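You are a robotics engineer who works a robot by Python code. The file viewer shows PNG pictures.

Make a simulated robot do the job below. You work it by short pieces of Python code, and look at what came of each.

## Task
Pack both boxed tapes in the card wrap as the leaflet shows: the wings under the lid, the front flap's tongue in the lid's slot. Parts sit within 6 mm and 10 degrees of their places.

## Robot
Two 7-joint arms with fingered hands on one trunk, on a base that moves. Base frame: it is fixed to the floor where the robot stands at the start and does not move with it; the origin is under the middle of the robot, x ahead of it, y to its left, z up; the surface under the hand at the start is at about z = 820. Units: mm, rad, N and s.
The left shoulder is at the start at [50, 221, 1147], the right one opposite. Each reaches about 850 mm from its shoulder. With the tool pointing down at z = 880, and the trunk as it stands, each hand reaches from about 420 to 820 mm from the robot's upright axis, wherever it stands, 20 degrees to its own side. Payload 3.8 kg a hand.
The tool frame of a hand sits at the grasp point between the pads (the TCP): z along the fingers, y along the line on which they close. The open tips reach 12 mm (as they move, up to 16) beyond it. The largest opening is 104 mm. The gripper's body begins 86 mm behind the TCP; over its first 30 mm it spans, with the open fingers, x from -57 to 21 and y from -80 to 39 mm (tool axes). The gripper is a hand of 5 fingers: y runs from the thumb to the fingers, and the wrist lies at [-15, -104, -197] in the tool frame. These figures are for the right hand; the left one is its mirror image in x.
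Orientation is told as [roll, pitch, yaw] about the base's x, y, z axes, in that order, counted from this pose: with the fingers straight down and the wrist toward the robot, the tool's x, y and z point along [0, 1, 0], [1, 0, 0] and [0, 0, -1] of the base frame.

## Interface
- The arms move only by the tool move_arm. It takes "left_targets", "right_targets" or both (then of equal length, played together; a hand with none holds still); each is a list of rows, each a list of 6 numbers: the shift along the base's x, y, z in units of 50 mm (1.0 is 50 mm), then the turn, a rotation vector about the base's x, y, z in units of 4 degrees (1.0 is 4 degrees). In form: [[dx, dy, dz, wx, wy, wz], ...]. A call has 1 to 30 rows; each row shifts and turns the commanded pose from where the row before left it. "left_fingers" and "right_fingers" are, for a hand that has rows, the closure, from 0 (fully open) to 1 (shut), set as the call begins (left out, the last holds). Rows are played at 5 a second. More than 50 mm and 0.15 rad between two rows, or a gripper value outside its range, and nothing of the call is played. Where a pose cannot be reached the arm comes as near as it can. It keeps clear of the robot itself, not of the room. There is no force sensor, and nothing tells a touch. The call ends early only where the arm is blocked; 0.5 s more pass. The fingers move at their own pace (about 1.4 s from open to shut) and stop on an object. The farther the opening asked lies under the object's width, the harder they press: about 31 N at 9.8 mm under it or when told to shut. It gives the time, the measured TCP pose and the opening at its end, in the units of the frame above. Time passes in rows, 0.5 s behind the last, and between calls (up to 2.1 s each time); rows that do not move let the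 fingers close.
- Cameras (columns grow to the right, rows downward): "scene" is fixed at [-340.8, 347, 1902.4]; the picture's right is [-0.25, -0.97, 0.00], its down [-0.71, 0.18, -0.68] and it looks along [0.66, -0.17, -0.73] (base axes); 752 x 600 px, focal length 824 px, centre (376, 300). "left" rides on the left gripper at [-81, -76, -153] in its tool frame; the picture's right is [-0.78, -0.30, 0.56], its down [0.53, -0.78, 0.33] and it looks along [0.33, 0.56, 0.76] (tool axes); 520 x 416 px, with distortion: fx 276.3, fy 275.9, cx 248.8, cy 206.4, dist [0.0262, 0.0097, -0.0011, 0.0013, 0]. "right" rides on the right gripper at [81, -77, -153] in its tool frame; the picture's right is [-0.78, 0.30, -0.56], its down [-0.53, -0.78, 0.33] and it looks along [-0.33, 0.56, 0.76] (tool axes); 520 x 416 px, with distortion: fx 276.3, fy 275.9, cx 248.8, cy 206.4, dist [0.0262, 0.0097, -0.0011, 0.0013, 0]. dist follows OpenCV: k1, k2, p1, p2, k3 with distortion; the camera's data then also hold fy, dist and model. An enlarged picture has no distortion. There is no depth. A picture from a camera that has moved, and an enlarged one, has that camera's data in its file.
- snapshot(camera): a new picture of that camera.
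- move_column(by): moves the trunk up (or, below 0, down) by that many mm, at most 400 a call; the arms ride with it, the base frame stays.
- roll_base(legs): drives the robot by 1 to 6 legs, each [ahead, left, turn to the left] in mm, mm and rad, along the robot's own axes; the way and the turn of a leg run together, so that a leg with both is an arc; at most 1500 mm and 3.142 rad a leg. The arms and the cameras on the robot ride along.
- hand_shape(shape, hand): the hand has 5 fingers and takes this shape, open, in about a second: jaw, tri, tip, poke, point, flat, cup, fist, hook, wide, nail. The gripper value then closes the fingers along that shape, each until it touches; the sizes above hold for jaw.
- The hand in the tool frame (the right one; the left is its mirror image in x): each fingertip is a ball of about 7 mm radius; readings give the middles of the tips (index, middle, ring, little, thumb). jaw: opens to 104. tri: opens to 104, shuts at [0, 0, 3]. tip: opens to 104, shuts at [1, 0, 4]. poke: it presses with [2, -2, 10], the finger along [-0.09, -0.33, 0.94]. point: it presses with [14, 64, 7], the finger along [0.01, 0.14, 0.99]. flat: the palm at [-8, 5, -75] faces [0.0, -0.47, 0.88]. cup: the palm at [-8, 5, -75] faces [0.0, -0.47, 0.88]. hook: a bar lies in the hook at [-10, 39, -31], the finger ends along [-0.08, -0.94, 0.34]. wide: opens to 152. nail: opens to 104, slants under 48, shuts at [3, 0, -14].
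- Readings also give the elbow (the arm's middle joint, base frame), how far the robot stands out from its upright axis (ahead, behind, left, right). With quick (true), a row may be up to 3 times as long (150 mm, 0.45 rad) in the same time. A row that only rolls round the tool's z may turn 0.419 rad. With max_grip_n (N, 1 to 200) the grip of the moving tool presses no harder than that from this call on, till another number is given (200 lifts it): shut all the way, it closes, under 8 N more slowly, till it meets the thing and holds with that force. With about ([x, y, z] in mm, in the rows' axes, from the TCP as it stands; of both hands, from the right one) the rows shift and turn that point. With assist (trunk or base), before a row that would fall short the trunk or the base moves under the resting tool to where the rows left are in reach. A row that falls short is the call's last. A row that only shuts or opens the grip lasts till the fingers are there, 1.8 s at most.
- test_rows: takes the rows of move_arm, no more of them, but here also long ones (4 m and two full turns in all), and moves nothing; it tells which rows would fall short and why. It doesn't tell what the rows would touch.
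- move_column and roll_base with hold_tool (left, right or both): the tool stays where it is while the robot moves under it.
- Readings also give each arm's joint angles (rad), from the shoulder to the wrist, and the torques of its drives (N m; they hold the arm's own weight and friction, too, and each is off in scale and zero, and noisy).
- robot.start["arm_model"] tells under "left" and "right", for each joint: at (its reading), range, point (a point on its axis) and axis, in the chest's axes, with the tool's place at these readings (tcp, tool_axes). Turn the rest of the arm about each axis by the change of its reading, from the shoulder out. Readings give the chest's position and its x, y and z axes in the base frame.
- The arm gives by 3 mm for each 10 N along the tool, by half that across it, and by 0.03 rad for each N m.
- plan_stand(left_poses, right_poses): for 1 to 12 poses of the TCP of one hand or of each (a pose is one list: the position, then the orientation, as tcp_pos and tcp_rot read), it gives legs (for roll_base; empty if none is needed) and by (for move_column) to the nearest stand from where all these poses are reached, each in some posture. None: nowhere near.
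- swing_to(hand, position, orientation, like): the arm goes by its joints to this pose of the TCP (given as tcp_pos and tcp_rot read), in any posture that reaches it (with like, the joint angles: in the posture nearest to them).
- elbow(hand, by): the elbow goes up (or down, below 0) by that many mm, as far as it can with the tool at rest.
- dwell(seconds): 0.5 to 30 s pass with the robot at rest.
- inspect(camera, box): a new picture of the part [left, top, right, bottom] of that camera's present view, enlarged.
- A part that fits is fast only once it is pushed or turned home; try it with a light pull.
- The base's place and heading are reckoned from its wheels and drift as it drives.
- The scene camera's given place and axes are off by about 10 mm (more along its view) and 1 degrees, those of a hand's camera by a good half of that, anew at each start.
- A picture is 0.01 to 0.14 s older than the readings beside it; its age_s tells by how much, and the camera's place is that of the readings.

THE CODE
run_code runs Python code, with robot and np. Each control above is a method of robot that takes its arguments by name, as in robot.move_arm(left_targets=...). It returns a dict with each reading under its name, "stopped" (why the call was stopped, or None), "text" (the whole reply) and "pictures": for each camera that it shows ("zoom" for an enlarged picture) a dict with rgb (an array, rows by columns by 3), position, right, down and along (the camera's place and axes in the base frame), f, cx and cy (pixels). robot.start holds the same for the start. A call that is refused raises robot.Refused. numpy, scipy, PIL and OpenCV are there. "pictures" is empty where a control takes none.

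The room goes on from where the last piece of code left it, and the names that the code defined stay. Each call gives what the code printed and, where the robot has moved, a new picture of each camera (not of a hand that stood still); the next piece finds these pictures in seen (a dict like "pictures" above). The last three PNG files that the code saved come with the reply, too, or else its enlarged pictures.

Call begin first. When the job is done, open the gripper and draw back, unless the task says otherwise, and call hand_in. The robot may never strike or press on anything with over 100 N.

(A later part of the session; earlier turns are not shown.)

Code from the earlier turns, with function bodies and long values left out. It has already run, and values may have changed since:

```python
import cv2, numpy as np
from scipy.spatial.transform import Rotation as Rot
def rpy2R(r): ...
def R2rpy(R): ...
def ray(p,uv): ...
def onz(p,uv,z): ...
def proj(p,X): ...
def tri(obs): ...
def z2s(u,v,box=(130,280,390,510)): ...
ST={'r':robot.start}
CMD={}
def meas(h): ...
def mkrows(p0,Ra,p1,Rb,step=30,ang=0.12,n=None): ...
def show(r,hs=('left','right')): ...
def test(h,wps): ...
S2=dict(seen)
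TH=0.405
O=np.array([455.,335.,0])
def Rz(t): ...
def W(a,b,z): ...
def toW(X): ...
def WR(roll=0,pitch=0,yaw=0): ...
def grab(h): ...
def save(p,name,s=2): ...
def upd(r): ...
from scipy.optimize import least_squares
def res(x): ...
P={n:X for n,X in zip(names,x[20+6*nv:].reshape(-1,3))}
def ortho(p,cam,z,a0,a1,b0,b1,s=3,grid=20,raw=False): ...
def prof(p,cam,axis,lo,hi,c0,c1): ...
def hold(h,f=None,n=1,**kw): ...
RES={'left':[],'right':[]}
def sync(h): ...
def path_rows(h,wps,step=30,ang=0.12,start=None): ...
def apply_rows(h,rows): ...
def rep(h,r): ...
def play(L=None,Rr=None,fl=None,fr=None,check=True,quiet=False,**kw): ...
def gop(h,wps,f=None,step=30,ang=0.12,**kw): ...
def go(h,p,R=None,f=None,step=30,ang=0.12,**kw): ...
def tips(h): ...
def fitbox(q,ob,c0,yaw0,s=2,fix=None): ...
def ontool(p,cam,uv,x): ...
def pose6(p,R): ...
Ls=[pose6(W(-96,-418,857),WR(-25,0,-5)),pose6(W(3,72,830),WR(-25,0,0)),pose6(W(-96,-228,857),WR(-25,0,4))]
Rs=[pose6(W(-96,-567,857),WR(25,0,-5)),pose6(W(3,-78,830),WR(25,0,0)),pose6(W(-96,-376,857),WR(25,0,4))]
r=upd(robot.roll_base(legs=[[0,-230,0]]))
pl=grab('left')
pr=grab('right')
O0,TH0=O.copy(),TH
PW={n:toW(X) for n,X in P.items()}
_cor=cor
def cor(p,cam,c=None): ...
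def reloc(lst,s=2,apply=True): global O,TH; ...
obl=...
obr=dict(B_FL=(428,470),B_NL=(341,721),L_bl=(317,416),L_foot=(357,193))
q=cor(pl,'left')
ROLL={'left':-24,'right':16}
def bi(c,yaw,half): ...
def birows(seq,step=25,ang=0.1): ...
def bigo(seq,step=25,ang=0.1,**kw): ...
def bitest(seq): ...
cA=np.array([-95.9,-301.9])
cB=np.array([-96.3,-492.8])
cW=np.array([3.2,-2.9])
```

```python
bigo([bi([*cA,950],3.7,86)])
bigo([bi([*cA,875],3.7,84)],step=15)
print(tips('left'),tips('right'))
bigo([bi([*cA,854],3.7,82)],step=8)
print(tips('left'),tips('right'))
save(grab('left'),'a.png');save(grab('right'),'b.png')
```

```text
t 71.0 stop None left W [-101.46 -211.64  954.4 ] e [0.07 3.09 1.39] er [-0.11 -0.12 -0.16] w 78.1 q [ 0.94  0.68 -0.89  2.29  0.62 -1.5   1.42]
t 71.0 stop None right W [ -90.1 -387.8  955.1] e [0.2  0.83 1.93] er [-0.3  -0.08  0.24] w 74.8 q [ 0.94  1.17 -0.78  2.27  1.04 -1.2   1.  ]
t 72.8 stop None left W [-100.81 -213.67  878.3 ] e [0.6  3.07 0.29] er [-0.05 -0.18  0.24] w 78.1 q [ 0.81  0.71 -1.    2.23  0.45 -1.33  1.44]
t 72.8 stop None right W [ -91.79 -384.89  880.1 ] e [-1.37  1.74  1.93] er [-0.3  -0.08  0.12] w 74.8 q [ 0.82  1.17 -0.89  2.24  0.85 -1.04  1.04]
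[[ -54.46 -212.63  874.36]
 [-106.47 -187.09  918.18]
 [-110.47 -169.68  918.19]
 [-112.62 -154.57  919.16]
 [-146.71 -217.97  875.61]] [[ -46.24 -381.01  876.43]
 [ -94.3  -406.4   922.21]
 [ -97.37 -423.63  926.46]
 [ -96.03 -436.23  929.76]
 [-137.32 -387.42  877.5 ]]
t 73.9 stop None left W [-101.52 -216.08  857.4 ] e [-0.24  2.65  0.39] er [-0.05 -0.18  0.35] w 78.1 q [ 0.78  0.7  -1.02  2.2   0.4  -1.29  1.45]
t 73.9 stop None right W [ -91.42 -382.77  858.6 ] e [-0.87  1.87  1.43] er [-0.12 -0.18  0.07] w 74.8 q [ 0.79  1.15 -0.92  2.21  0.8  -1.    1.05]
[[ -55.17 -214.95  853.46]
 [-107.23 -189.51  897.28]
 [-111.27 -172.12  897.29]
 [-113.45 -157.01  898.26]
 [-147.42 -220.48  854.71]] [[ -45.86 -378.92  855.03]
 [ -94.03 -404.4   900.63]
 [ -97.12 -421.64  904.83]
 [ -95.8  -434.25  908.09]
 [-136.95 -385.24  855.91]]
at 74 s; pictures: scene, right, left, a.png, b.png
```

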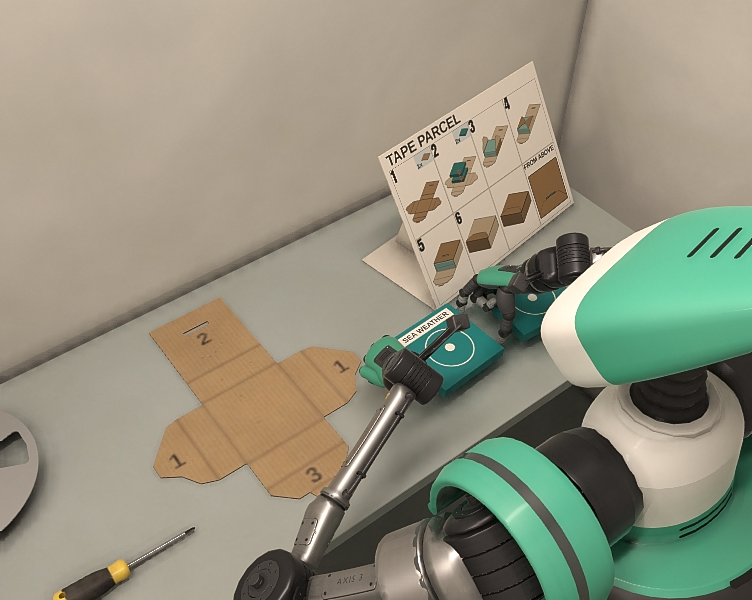

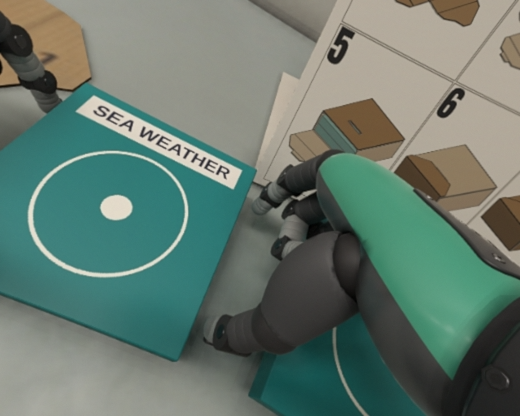

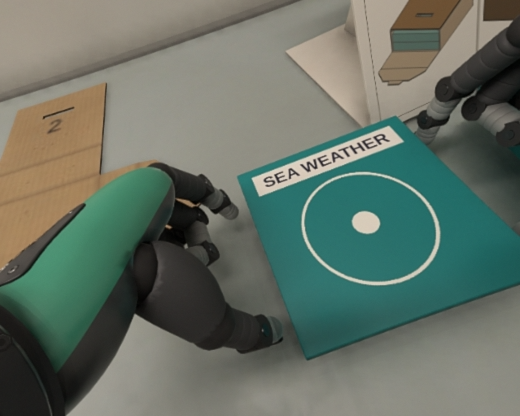

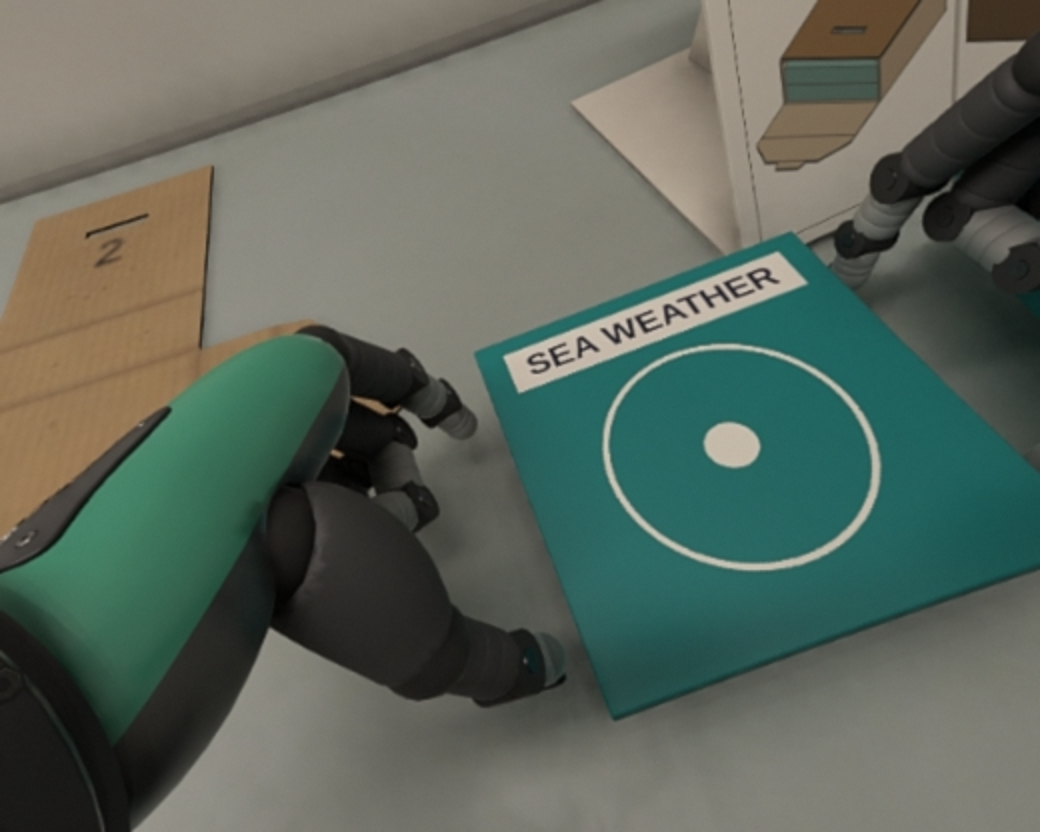

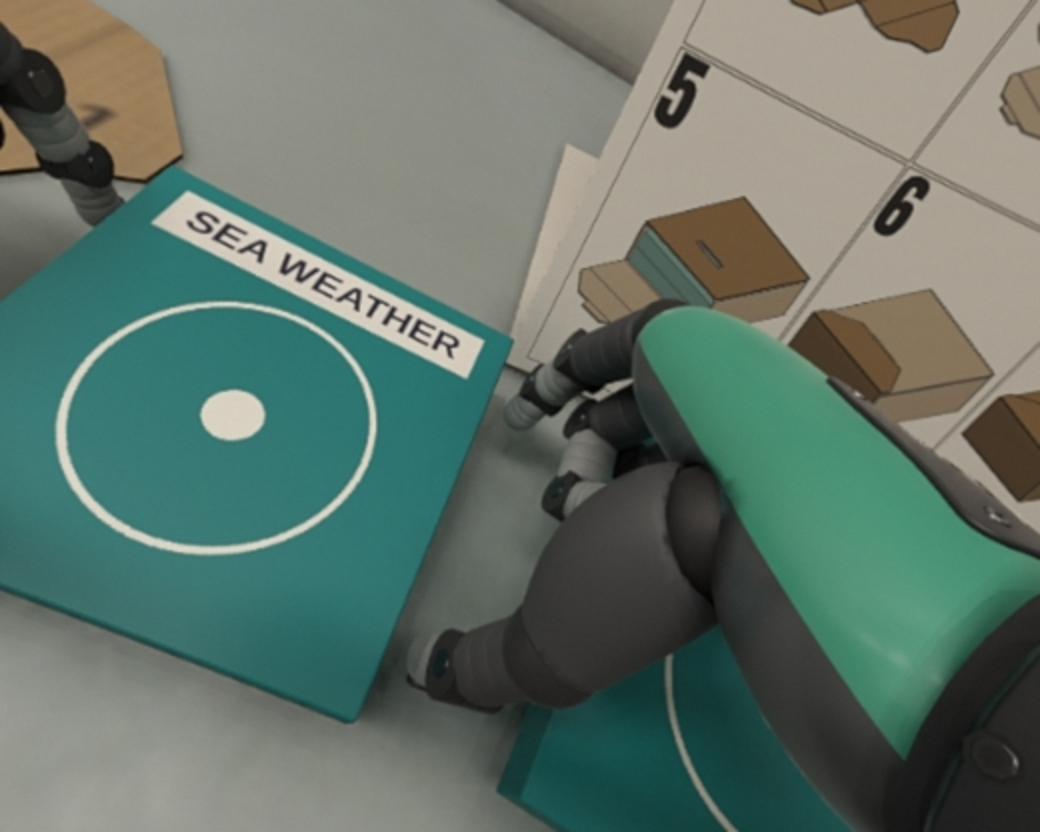

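```python
def debias(h,last=4):
    m=np.mean(RES[h][-last:],0); p,R=CMD[h]
    CMD[h]=(p+Rz(TH)@m[:3],Rot.from_rotvec(Rz(TH)@np.radians(m[3:])).as_matrix()@R); RES[h]=[x-m for x in RES[h]]
debias('left');debias('right')
AM=robot.start['arm_model']
def fk(h,q):
    m=AM[h]; R=np.eye(3); t=np.zeros(3); ax=[];pt=[]
    for i in range(7):
        a=np.array(m['axis'][i],float);a/=np.linalg.norm(a); p=np.array(m['point'][i],float)
        ax.append(R@a); pt.append(R@p+t)
        Ri=Rot.from_rotvec(a*(q[i]-m['at'][i])).as_matrix()
        t=R@(p-Ri@p)+t; R=R@Ri
    return R@np.array(m['tcp'])+t, R@np.array(m['tool_axes']).T, np.array(ax), np.array(pt)
def force(h,tau0):
    r=ST['r']; p,R,ax,pt=fk(h,r[h+'_joint angles']); C=np.array(r['chest axes']).T
    J=np.cross(ax,p-pt)/1000
    F=np.linalg.lstsq(J,np.array(r[h+'_joint torques'])-tau0,rcond=None)[0]
    return (C@F)@Rz(TH)
bigo([bi([*cA,854],3.7,77)],step=4)
T0={h:np.array(ST['r'][h+'_joint torques']) for h in CMD}
for half in(74,71,68):
    bigo([bi([*cA,854],3.7,half)],step=2)
    for h in CMD: print(h,'F',force(h,T0[h]),ST['r'][h+'_fingertips'][0],ST['r'][h+'_fingertips'][4],tips(h)[[0,4]].ravel())
```

```text
t 74.8 stop None left W [-101.4  -223.42  855.9 ] e [-0.45  0.3  -1.11] er [-0.05 -0.18  0.35] w 78.1 q [ 0.78  0.68 -1.03  2.18  0.38 -1.3   1.45]
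t 74.8 stop None right W [ -90.95 -380.14  856.1 ] e [-0.07 -0.49 -1.07] er [ 0.1  -0.05 -0.22] w 74.8 q [ 0.78  1.13 -0.92  2.21  0.78 -1.    1.06]
t 76.4 stop None left W [ -99.99 -226.97  857.3 ] e [ 0.77 -0.25  0.29] er [-0.06 -0.06  0.29] w 77.0 q [ 0.79  0.67 -1.03  2.18  0.38 -1.31  1.45]
t 76.4 stop None right W [ -90.89 -376.46  857.  ] e [ 0.17  0.19 -0.17] er [ 0.1  -0.05 -0.11] w 74.9 q [ 0.79  1.13 -0.92  2.21  0.78 -1.01  1.07]
left F [ 0.47 -3.52 -0.15] [-0.3, 46.3, 4.6] [0.8, -47.2, 3.4] [ -53.65 -225.89  853.27 -147.02 -230.91  853.82]
right F [-0.31  1.4  -0.08] [-0.2, 45.7, 3.8] [-0.7, -46.9, 2.5] [ -45.33 -372.74  853.34 -137.7  -379.38  854.36]
t 77.3 stop None left W [-100.49 -227.63  856.5 ] e [ 0.08  2.08 -0.51] er [-0.05 -0.18  0.29] w 77.6 q [ 0.79  0.66 -1.04  2.18  0.38 -1.31  1.45]
t 77.3 stop None right W [ -88.79 -375.63  856.9 ] e [ 2.47 -1.97 -0.27] er [ 0.04  0.12 -0.28] w 54.0 q [ 0.79  1.11 -0.92  2.2   0.77 -1.02  1.07]
left F [ 1.7  -6.38 -1.36] [1.1, 43.2, 5.7] [2.9, -41.7, 2.7] [ -57.28 -225.93  850.98 -142.18 -228.99  852.73]
right F [-2.03  5.71 -0.05] [0.3, 31.6, 4.8] [-1.4, -32.1, 3.7] [ -57.35 -372.13  852.31 -120.82 -377.86  853.02]
t 78.2 stop None left W [ -99.66 -231.03  856.7 ] e [ 0.71  1.68 -0.31] er [0.16 0.01 0.47] w 78.1 q [ 0.79  0.65 -1.04  2.17  0.38 -1.32  1.45]
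t 78.2 stop None right W [ -89.68 -373.39  856.9 ] e [ 1.77 -2.73 -0.27] er [-0.08  0.11 -0.28] w 78.5 q [ 0.79  1.11 -0.92  2.21  0.76 -1.03  1.08]
left F [ 1.77 -9.5  -1.28] [1.9, 43.8, 3.7] [2.9, -43.7, 3.1] [ -55.99 -227.6   852.55 -143.35 -232.81  852.69]
right F [ 0.28  8.62 -0.34] [-2.3, 40.6, 4.6] [-3.9, -43.7, 3.1] [ -49.11 -371.92  851.76 -133.14 -378.9   852.94]
at 78 s; pictures: scene, right, left
```

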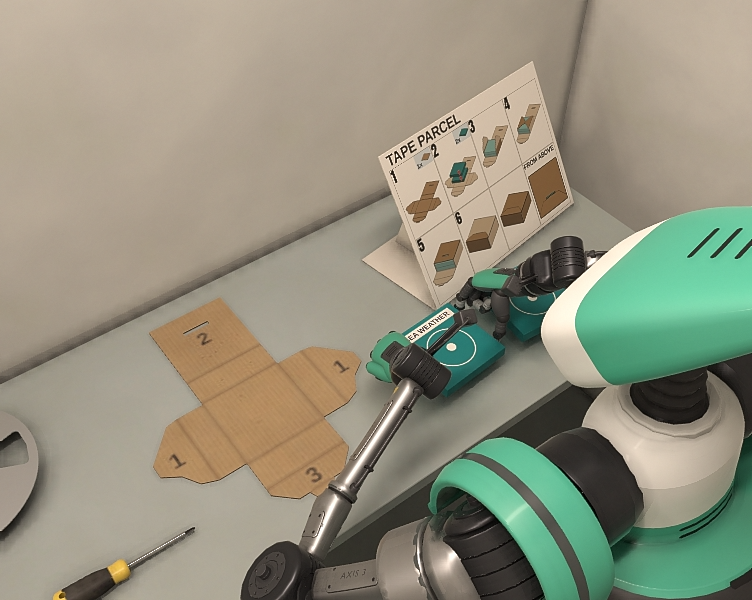

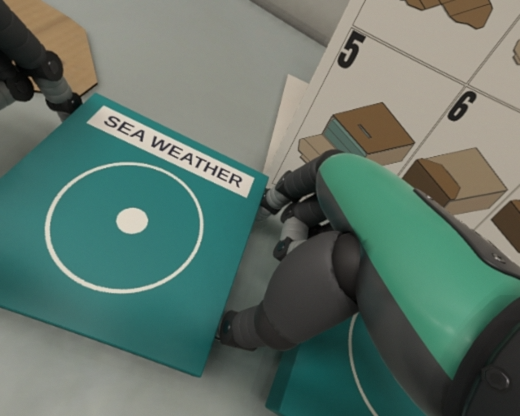

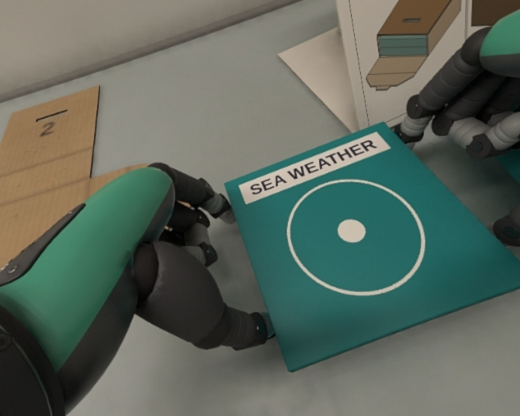

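```python
def st():
    for h in CMD: print('  ',h,'w',ST['r'][h+'_gripper_width'],'F',force(h,T0[h]),ST['r'][h+'_fingertips'][0],ST['r'][h+'_fingertips'][4])
for i in range(3):
    upd(robot.dwell(seconds=0.7)); st()
bigo([bi([*cA,864],3.7,67.5)],step=4); st()
pl=grab('left');save(pl,'a.png')
```

```text
left w 74.9 F [ 1.86 -9.7  -1.06] [1.9, 43.8, 3.7] [2.9, -43.7, 3.1]
   right w 76.4 F [ 0.38  8.18 -0.92] [-2.3, 40.6, 4.6] [-3.9, -43.7, 3.1]
   left w 74.2 F [ 1.85 -9.11 -0.5 ] [1.9, 43.8, 3.7] [3.5, -43.7, 2.9]
   right w 72.6 F [ 0.99  9.15 -0.61] [-2.1, 42.8, 4.3] [-3.9, -43.7, 3.1]
   left w 74.2 F [ 0.74 -8.33 -0.4 ] [1.9, 43.8, 3.7] [3.5, -43.7, 2.9]
   right w 72.6 F [ 0.49  8.89 -0.26] [-2.1, 42.8, 4.3] [-3.9, -43.7, 3.1]
t 81.3 stop None left W [ -99.78 -230.54  865.4 ] e [ 0.56  2.66 -1.61] er [0.15 0.18 0.41] w 74.4 q [ 0.8   0.65 -1.02  2.18  0.4  -1.34  1.45]
t 81.3 stop None right W [ -89.43 -373.83  865.5 ] e [ 2.05 -3.66 -1.67] er [-0.19  0.1  -0.45] w 73.1 q [ 0.8   1.11 -0.91  2.22  0.78 -1.05  1.08]
   left w 74.4 F [  1.78 -10.12   0.75] [1.1, 44.5, 3.6] [3.0, -44.1, 3.4]
   right w 73.1 F [0.08 8.9  0.77] [-2.0, 42.9, 4.0] [-3.4, -44.6, 3.1]
at 81 s; pictures: scene, right, left, a.png
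```

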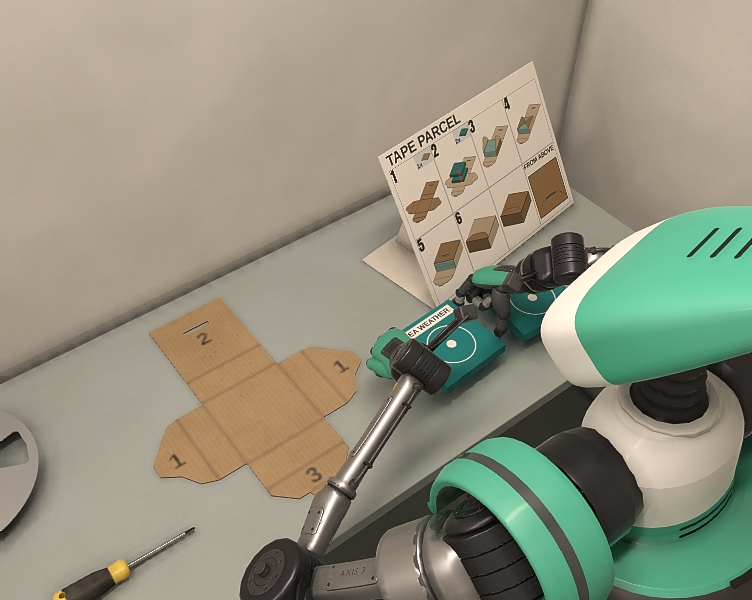

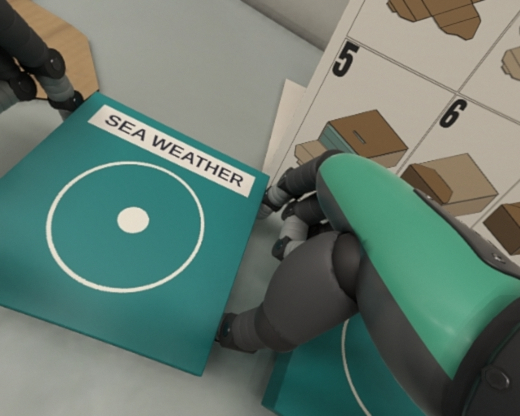

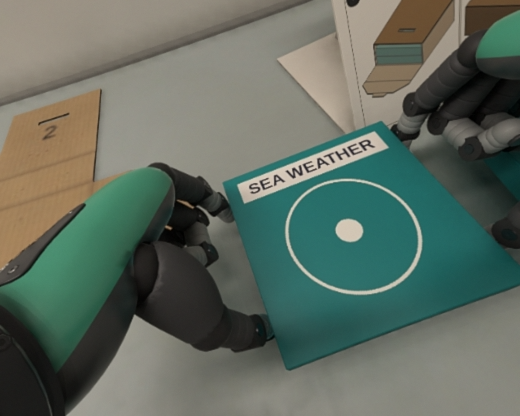

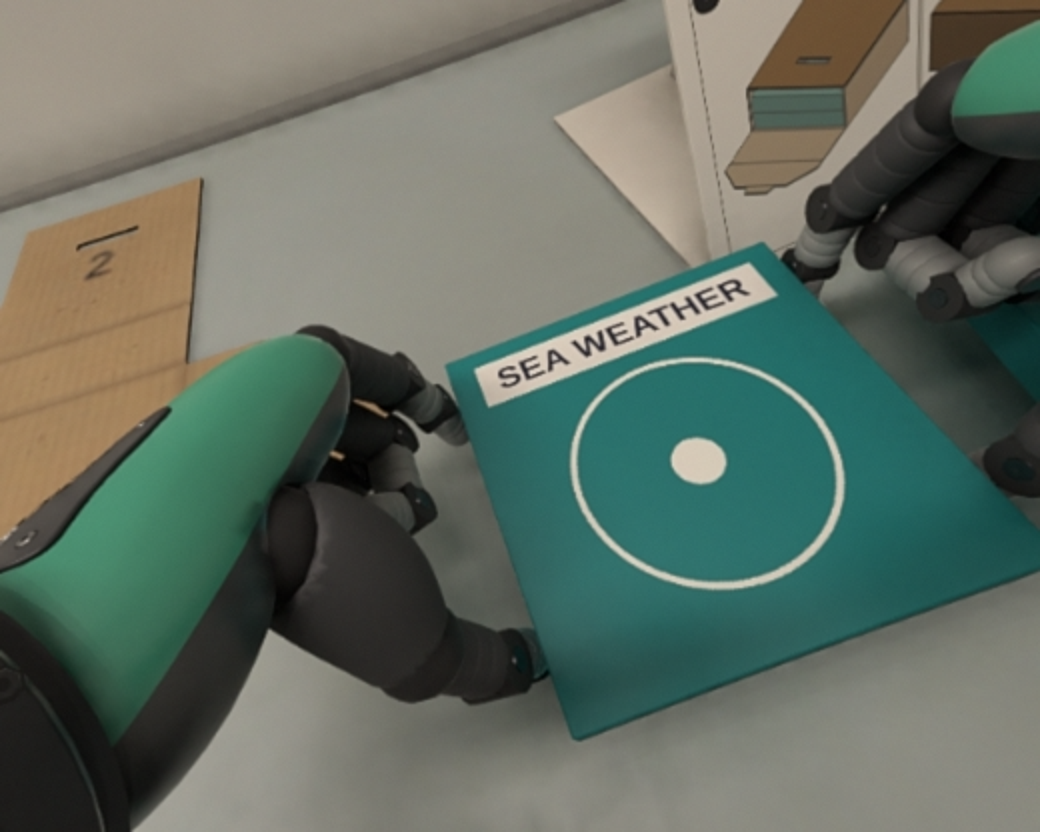

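```python
bigo([bi([*cA,876],3.7,67.5),bi([-60,-200,876],2.5,67.5)],step=10); st()
bigo([bi([-20,-80,876],1,67.5),bi([*cW,870],0,67.5),bi([*cW,845],0,67.5)],step=10); st()
pl=grab('left');pr=grab('right');save(pl,'a.png');save(pr,'b.png')
```

```text
t 84.4 stop None left W [ -61.77 -130.53  878.7 ] e [ 1.24  0.7  -0.31] er [0.1  0.18 0.75] w 74.8 q [ 0.78  0.94 -0.87  2.16  0.67 -1.12  1.26]
t 84.4 stop None right W [ -55.99 -273.81  877.1 ] e [ 1.02 -5.47 -2.07] er [-0.08  0.11 -0.22] w 73.8 q [ 0.95  0.72 -1.01  2.05  0.63 -1.28  1.17]
   left w 74.8 F [-0.52 -3.24  2.13] [1.1, 44.5, 3.6] [3.0, -44.1, 3.4]
   right w 73.8 F [ 4.42 15.87  1.22] [-1.2, 44.3, 3.3] [-3.4, -44.6, 3.1]
t 90.1 stop None left W [  3.68  68.93 846.9 ] e [ 0.48  2.99 -1.11] er [0.22 0.   0.27] w 75.1 q [ 0.73  1.22 -0.76  1.72  1.35 -0.73  0.5 ]
t 90.1 stop None right W [  3.49 -75.82 847.8 ] e [ 0.29 -4.51 -0.37] er [-0.19  0.11 -0.13] w 74.5 q [ 1.12  0.03 -1.19  1.37  0.41 -1.26  1.28]
   left w 75.1 F [-5.19  2.94  6.11] [1.1, 44.5, 3.6] [3.2, -45.7, 3.0]
   right w 74.5 F [ 3.84 17.8   3.94] [-1.3, 44.7, 4.5] [-2.8, -44.4, 2.1]
at 90 s; pictures: scene, right, left, a.png, b.png
```

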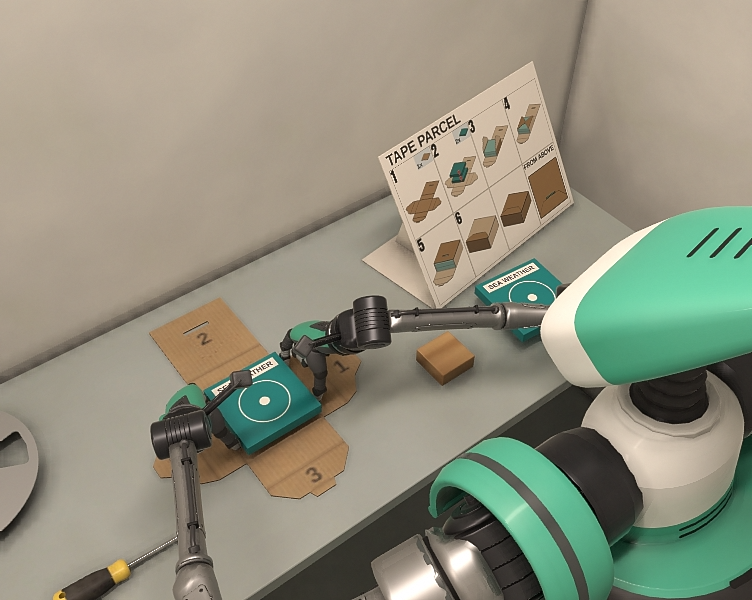

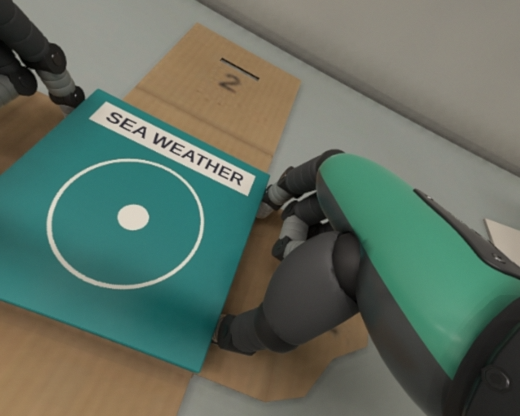

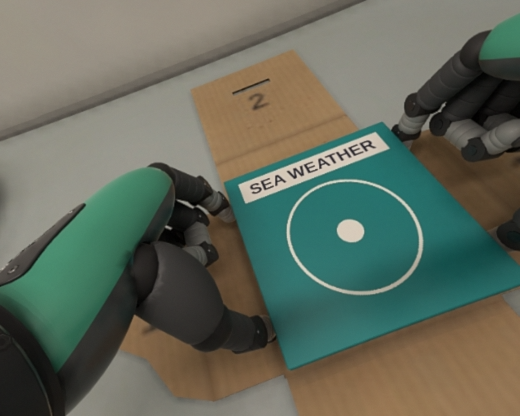

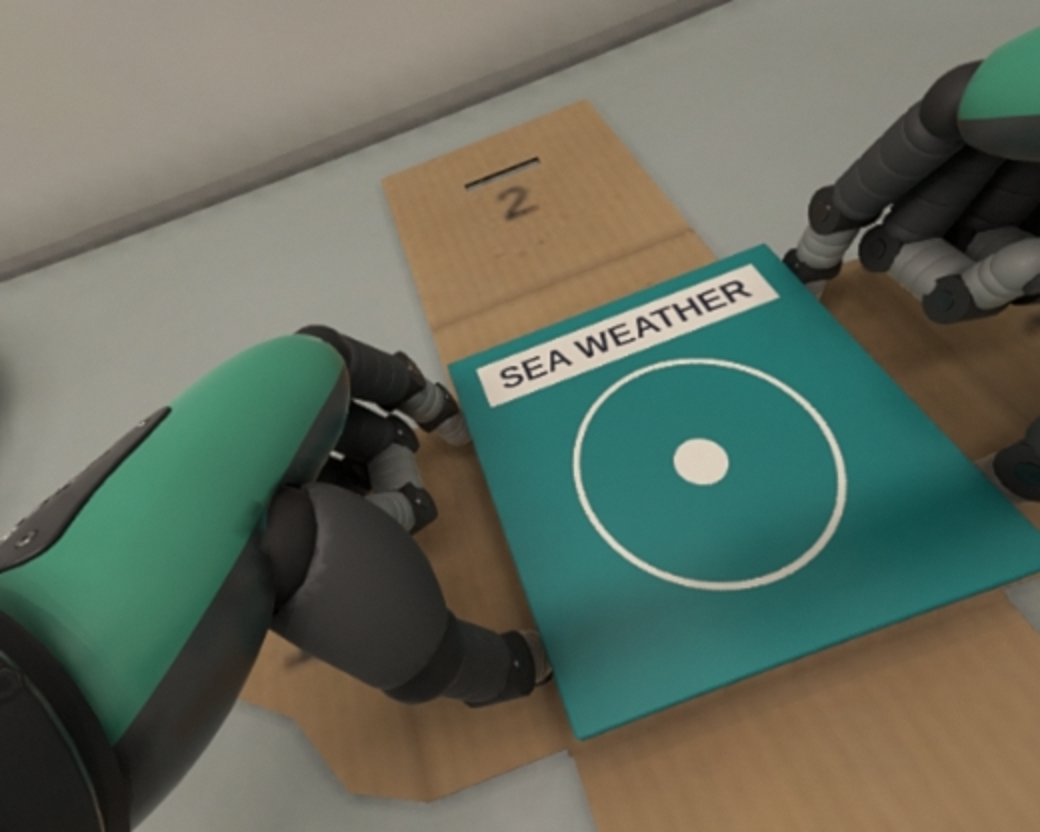

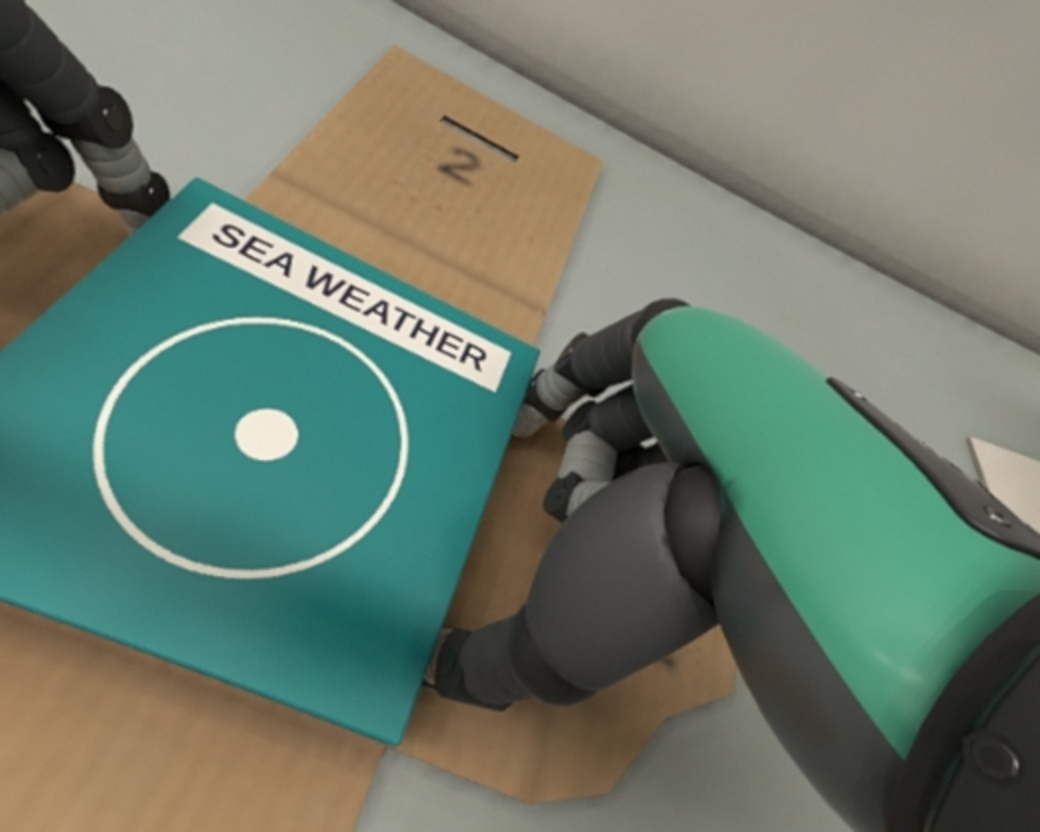

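```python
def camfit(p,ob,s=2):
    # refine this picture's camera with known W points (with a prior)
    q=cor(p,p['hand'])
    def f(x):
        qq=_cor(q,'left',x); out=[]
        for n,uv in ob.items(): out+=list((proj(qq,W(*(PW[n] if isinstance(n,str) else n)))[0]-np.array(uv)/s)/0.5)
        return out+list(x/np.array([1,1,1,.004,.004,.004]))
    so=least_squares(f,np.zeros(6),x_scale=[1,1,1,.004,.004,.004]); print('cam',so.x[:3],np.degrees(so.x[3:]),'res',so.fun[:-6]*.5); return _cor(q,'left',so.x)
ql=camfit(pl,dict(lidL=(383,180),lidR=(587,99),slotFL=(465,185),slotFR=(538,157),bNL=(568,750),wL_f=(428,801),wL_e=(351,794)))
qr=camfit(pr,dict(lidL=(396,45),lidR=(601,160),slotFL=(443,116),slotFR=(519,155),bNR=(390,748),wR_f=(532,802),wR_e=(610,794)))
fitbox(ql,dict(FL=(448,364),FR=(766,243),NL=(580,737),c=(701,461.5)),[3,-3,855],0)
fitbox(qr,dict(FL=(196,177),FR=(540,349),NR=(399,742),c=(266.5,435)),[3,-3,855],0)
print(tips('left')[[0,4]],tips('right')[[0,4]])
```

```text
cam [-0.23  0.05 -0.09] [-0.15 -0.18 -0.14] res [-0.54  0.19  0.19  0.05  0.26  0.12 -0.11 -0.08  0.12 -0.17  0.37  0.27 -0.44 -0.24]
cam [-0.38 -0.93  0.91] [-0.06 -0.11 -0.17] res [-1.36  0.09  0.9   0.51  0.8  -0.21 -0.2   0.39 -0.78  0.1   0.46 -0.24  0.25 -0.39]
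box [  2.24  -4.72 852.4 ] [ 0.69 -1.54  0.48] res [ 0.25 -0.11 -0.38 -0.14 -0.2   0.03  0.35  0.17]
box [  2.18  -3.6  853.17] [ 0.24 -1.08  0.42] res [-0.17  0.07 -0.13 -0.1  -0.19  0.15  0.46 -0.16]
[[ 48.18  68.69 843.16]
 [-42.03  70.43 842.86]] [[ 48.18 -75.95 843.03]
 [-40.92 -77.84 845.11]]
at 90 s; pictures: none, as the robot has not moved
```

```python
c=cW+[1.0,1.3]
bigo([bi([*c,835],-.35,67.5)],step=4); T0={h:np.array(ST['r'][h+'_joint torques']) for h in CMD}
bigo([bi([*c,829.8],-.35,67.5)],step=2); st()
bigo([bi([*c,829.8],-.35,74),bi([*c,831],-.35,82)],step=2); st()
bigo([bi([*c,880],-.35,86)],step=12)
pl=grab('left');pr=grab('right');save(pl,'a.png');save(pr,'b.png')
```

```text
t 90.9 stop None left W [  5.78  70.53 838.  ] e [ 1.16  3.29 -0.01] er [0.17 0.29 0.33] w 75.1 q [ 0.72  1.2  -0.77  1.69  1.35 -0.73  0.48]
t 90.9 stop None right W [  4.62 -73.7  835.9 ] e [ 0.84 -3.69 -2.27] er [-0.01 -0.06 -0.24] w 74.5 q [ 1.11  0.03 -1.2   1.35  0.39 -1.24  1.29]
t 91.6 stop None left W [  6.64  70.27 835.3 ] e [2.02 3.03 2.49] er [0.17 0.29 0.28] w 75.1 q [ 0.72  1.19 -0.77  1.68  1.36 -0.72  0.47]
t 91.6 stop None right W [  4.14 -75.56 834.7 ] e [ 0.36 -5.55  1.73] er [ 0.16  0.11 -0.12] w 74.4 q [ 1.1   0.03 -1.2   1.34  0.39 -1.23  1.29]
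   left w 75.1 F [ 0.57  0.35 -3.85] [1.1, 44.5, 3.6] [3.6, -44.6, 3.0]
   right w 74.4 F [ 0.05  0.37 -6.76] [-0.4, 44.1, 3.9] [-2.8, -44.4, 2.1]
t 94.6 stop None left W [  6.84  82.15 834.6 ] e [2.14 0.41 0.59] er [-0.18  0.23 -0.01] w 75.7 q [ 0.71  1.2  -0.76  1.66  1.41 -0.71  0.41]
t 94.6 stop None right W [  3.92 -85.47 832.9 ] e [ 0.22 -0.97 -1.27] er [ 0.27  0.11 -0.12] w 77.5 q [ 1.09  0.07 -1.19  1.39  0.4  -1.23  1.28]
   left w 75.7 F [ 2.08  7.86 -4.15] [0.3, 45.2, 4.1] [-0.5, -45.9, 2.7]
   right w 77.5 F [-0.19 -7.65 -2.92] [-0.2, 46.1, 3.9] [-1.1, -47.8, 3.6]
t 96.1 stop None left W [  6.49  88.18 881.2 ] e [ 1.76  2.44 -1.81] er [-0.18  0.34  0.05] w 77.6 q [ 0.76  1.25 -0.71  1.71  1.45 -0.81  0.43]
t 96.1 stop None right W [  4.56 -89.56 881.  ] e [ 0.89 -1.05 -2.17] er [ 0.27 -0.   -0.01] w 77.4 q [ 1.15  0.08 -1.15  1.46  0.45 -1.33  1.26]
at 96 s; pictures: scene, right, left, a.png, b.png
```

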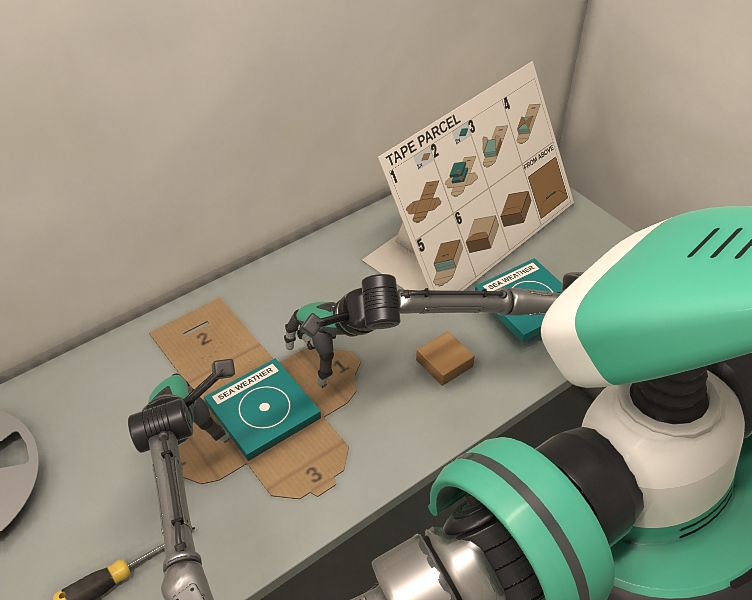

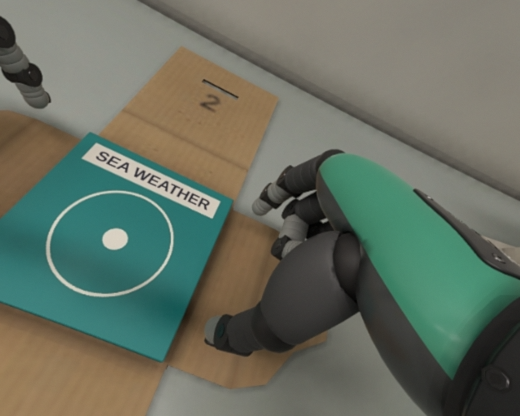

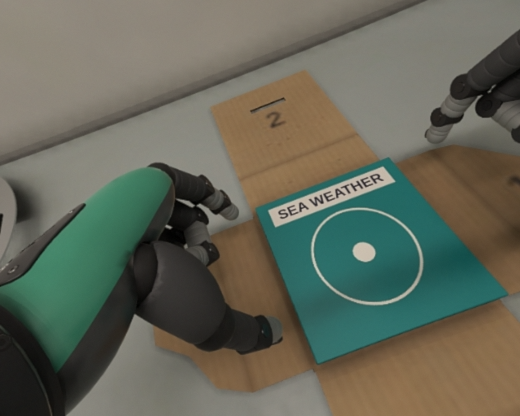

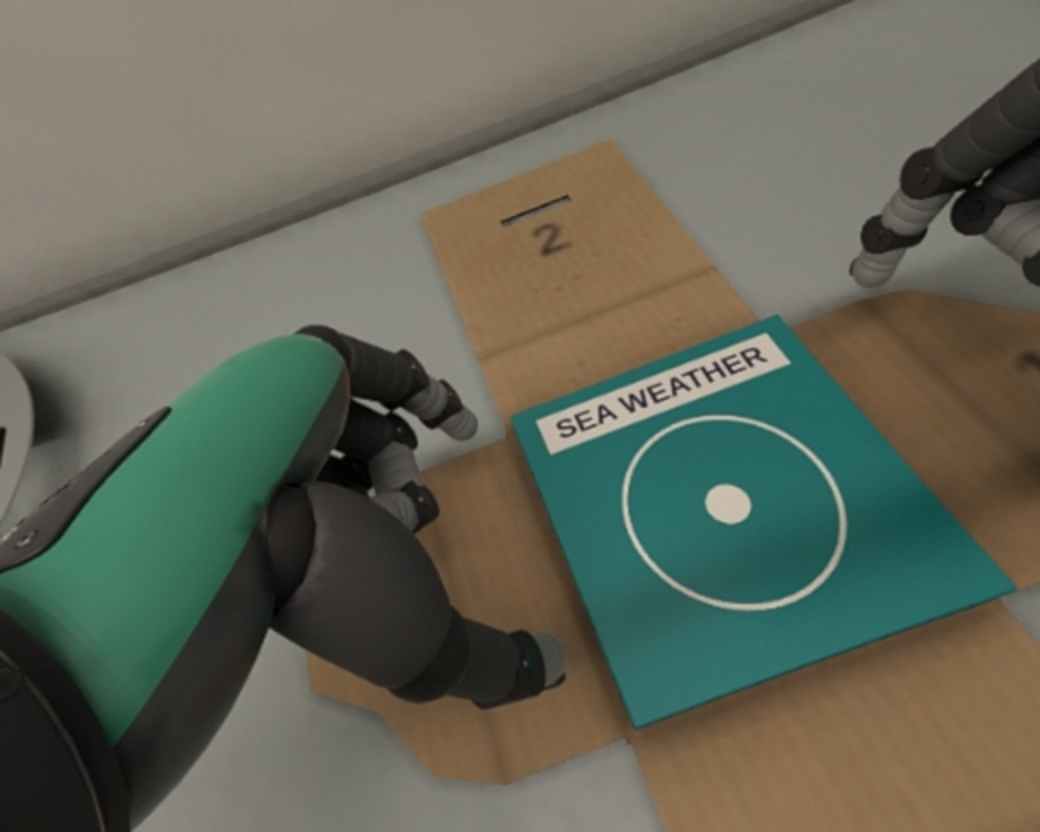

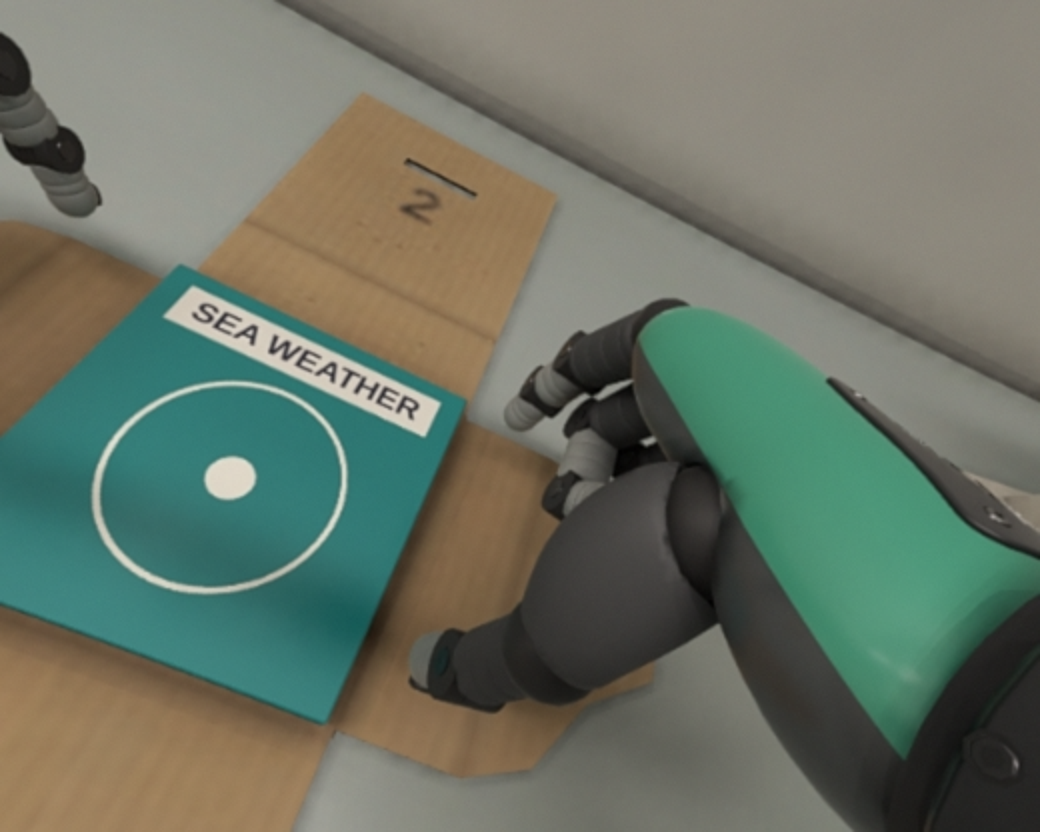

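```python
ql=camfit(pl,dict(lidL=(420,215),lidR=(610,140),slotFL=(501,221),slotFR=(569,195),bNL=(627,738),wL_f=(507,783),wL_e=(434,776),wL_c=(311,691),wR_a=(909,290)))
qr=camfit(pr,dict(lidL=(363,92),lidR=(558,196),slotFL=(405,158),slotFR=(477,193),bNR=(334,731),wR_f=(465,777),wR_e=(534,769),bFR=(467,418),wR_c=(653,684)))
fitbox(ql,dict(FL=(512,416),FR=(778,315),NL=(637,726),NR=(1016,588),c=(728,504)),[3,-3,838],0)
fitbox(qr,dict(FL=(180,264),FR=(465,399),NR=(327,722),c=(230,478)),[3,-3,838],0)
bigo([bi([*cW,920],0,86),bi([-60,-250,930],-2,86),bi([*cB,930],-4.8,86)],step=30)
bigo([bi([*cB,875],-4.8,84),bi([*cB,855],-4.8,82)],step=10)
print(tips('left')[[0,4]],tips('right')[[0,4]])
pl=grab('left');pr=grab('right');save(pl,'a.png');save(pr,'b.png')
```

```text
cam [-0.12  0.49  1.63] [-0.19 -0.17 -0.09] res [ 0.6  -0.03  0.84 -0.12  0.1   0.15 -0.54  0.07 -0.24  0.09 -0.4   0.34  0.95  0.77 -0.02 -0.93 -1.06 -0.46]
cam [0.29 0.66 1.1 ] [ 0.1   0.02 -0.13] res [-0.82  0.13 -0.39 -0.34  1.38 -0.16 -0.17  0.18  0.93  0.3  -0.93 -0.08 -0.33  0.36  0.37  0.33  0.04 -0.72]
box [  2.85  -3.38 836.43] [ 0.01 -0.29 -0.22] res [-0.05  0.06 -0.17 -0.07 -0.04 -0.12  0.02  0.11  0.2   0.02]
box [  2.81  -2.57 836.27] [ 0.    0.23 -0.1 ] res [-0.49  0.13  0.46  0.25 -0.25 -0.15  0.34 -0.14]
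t 100.6 stop None left W [ -84.48 -404.9   930.9 ] e [ 4.51  0.87 -2.11] er [-0.04  0.23  0.03] w 77.6 q [ 1.15  0.12 -1.18  1.76  0.5  -1.42  1.44]
t 100.6 stop None right W [-103.29 -579.09  930.6 ] e [ 0.29  0.31 -2.57] er [ 0.49 -0.1   0.09] w 77.4 q [ 0.65  1.81 -0.72  2.13  1.52 -0.6   0.64]
t 103.0 stop None left W [ -87.37 -411.38  854.6 ] e [ 1.95 -1.63 -3.41] er [-0.05  0.12  0.03] w 77.6 q [ 1.05  0.14 -1.28  1.69  0.38 -1.27  1.48]
t 103.0 stop None right W [-103.09 -575.59  856.8 ] e [ 0.15 -0.17 -1.37] er [ 0.49 -0.1   0.09] w 77.4 q [ 0.56  1.7  -0.81  2.08  1.26 -0.49  0.77]
[[ -40.99 -417.08  851.16]
 [-134.93 -408.82  852.04]] [[ -57.07 -578.46  853.05]
 [-149.72 -571.67  854.06]]
at 103 s; pictures: scene, right, left, a.png, b.png
```

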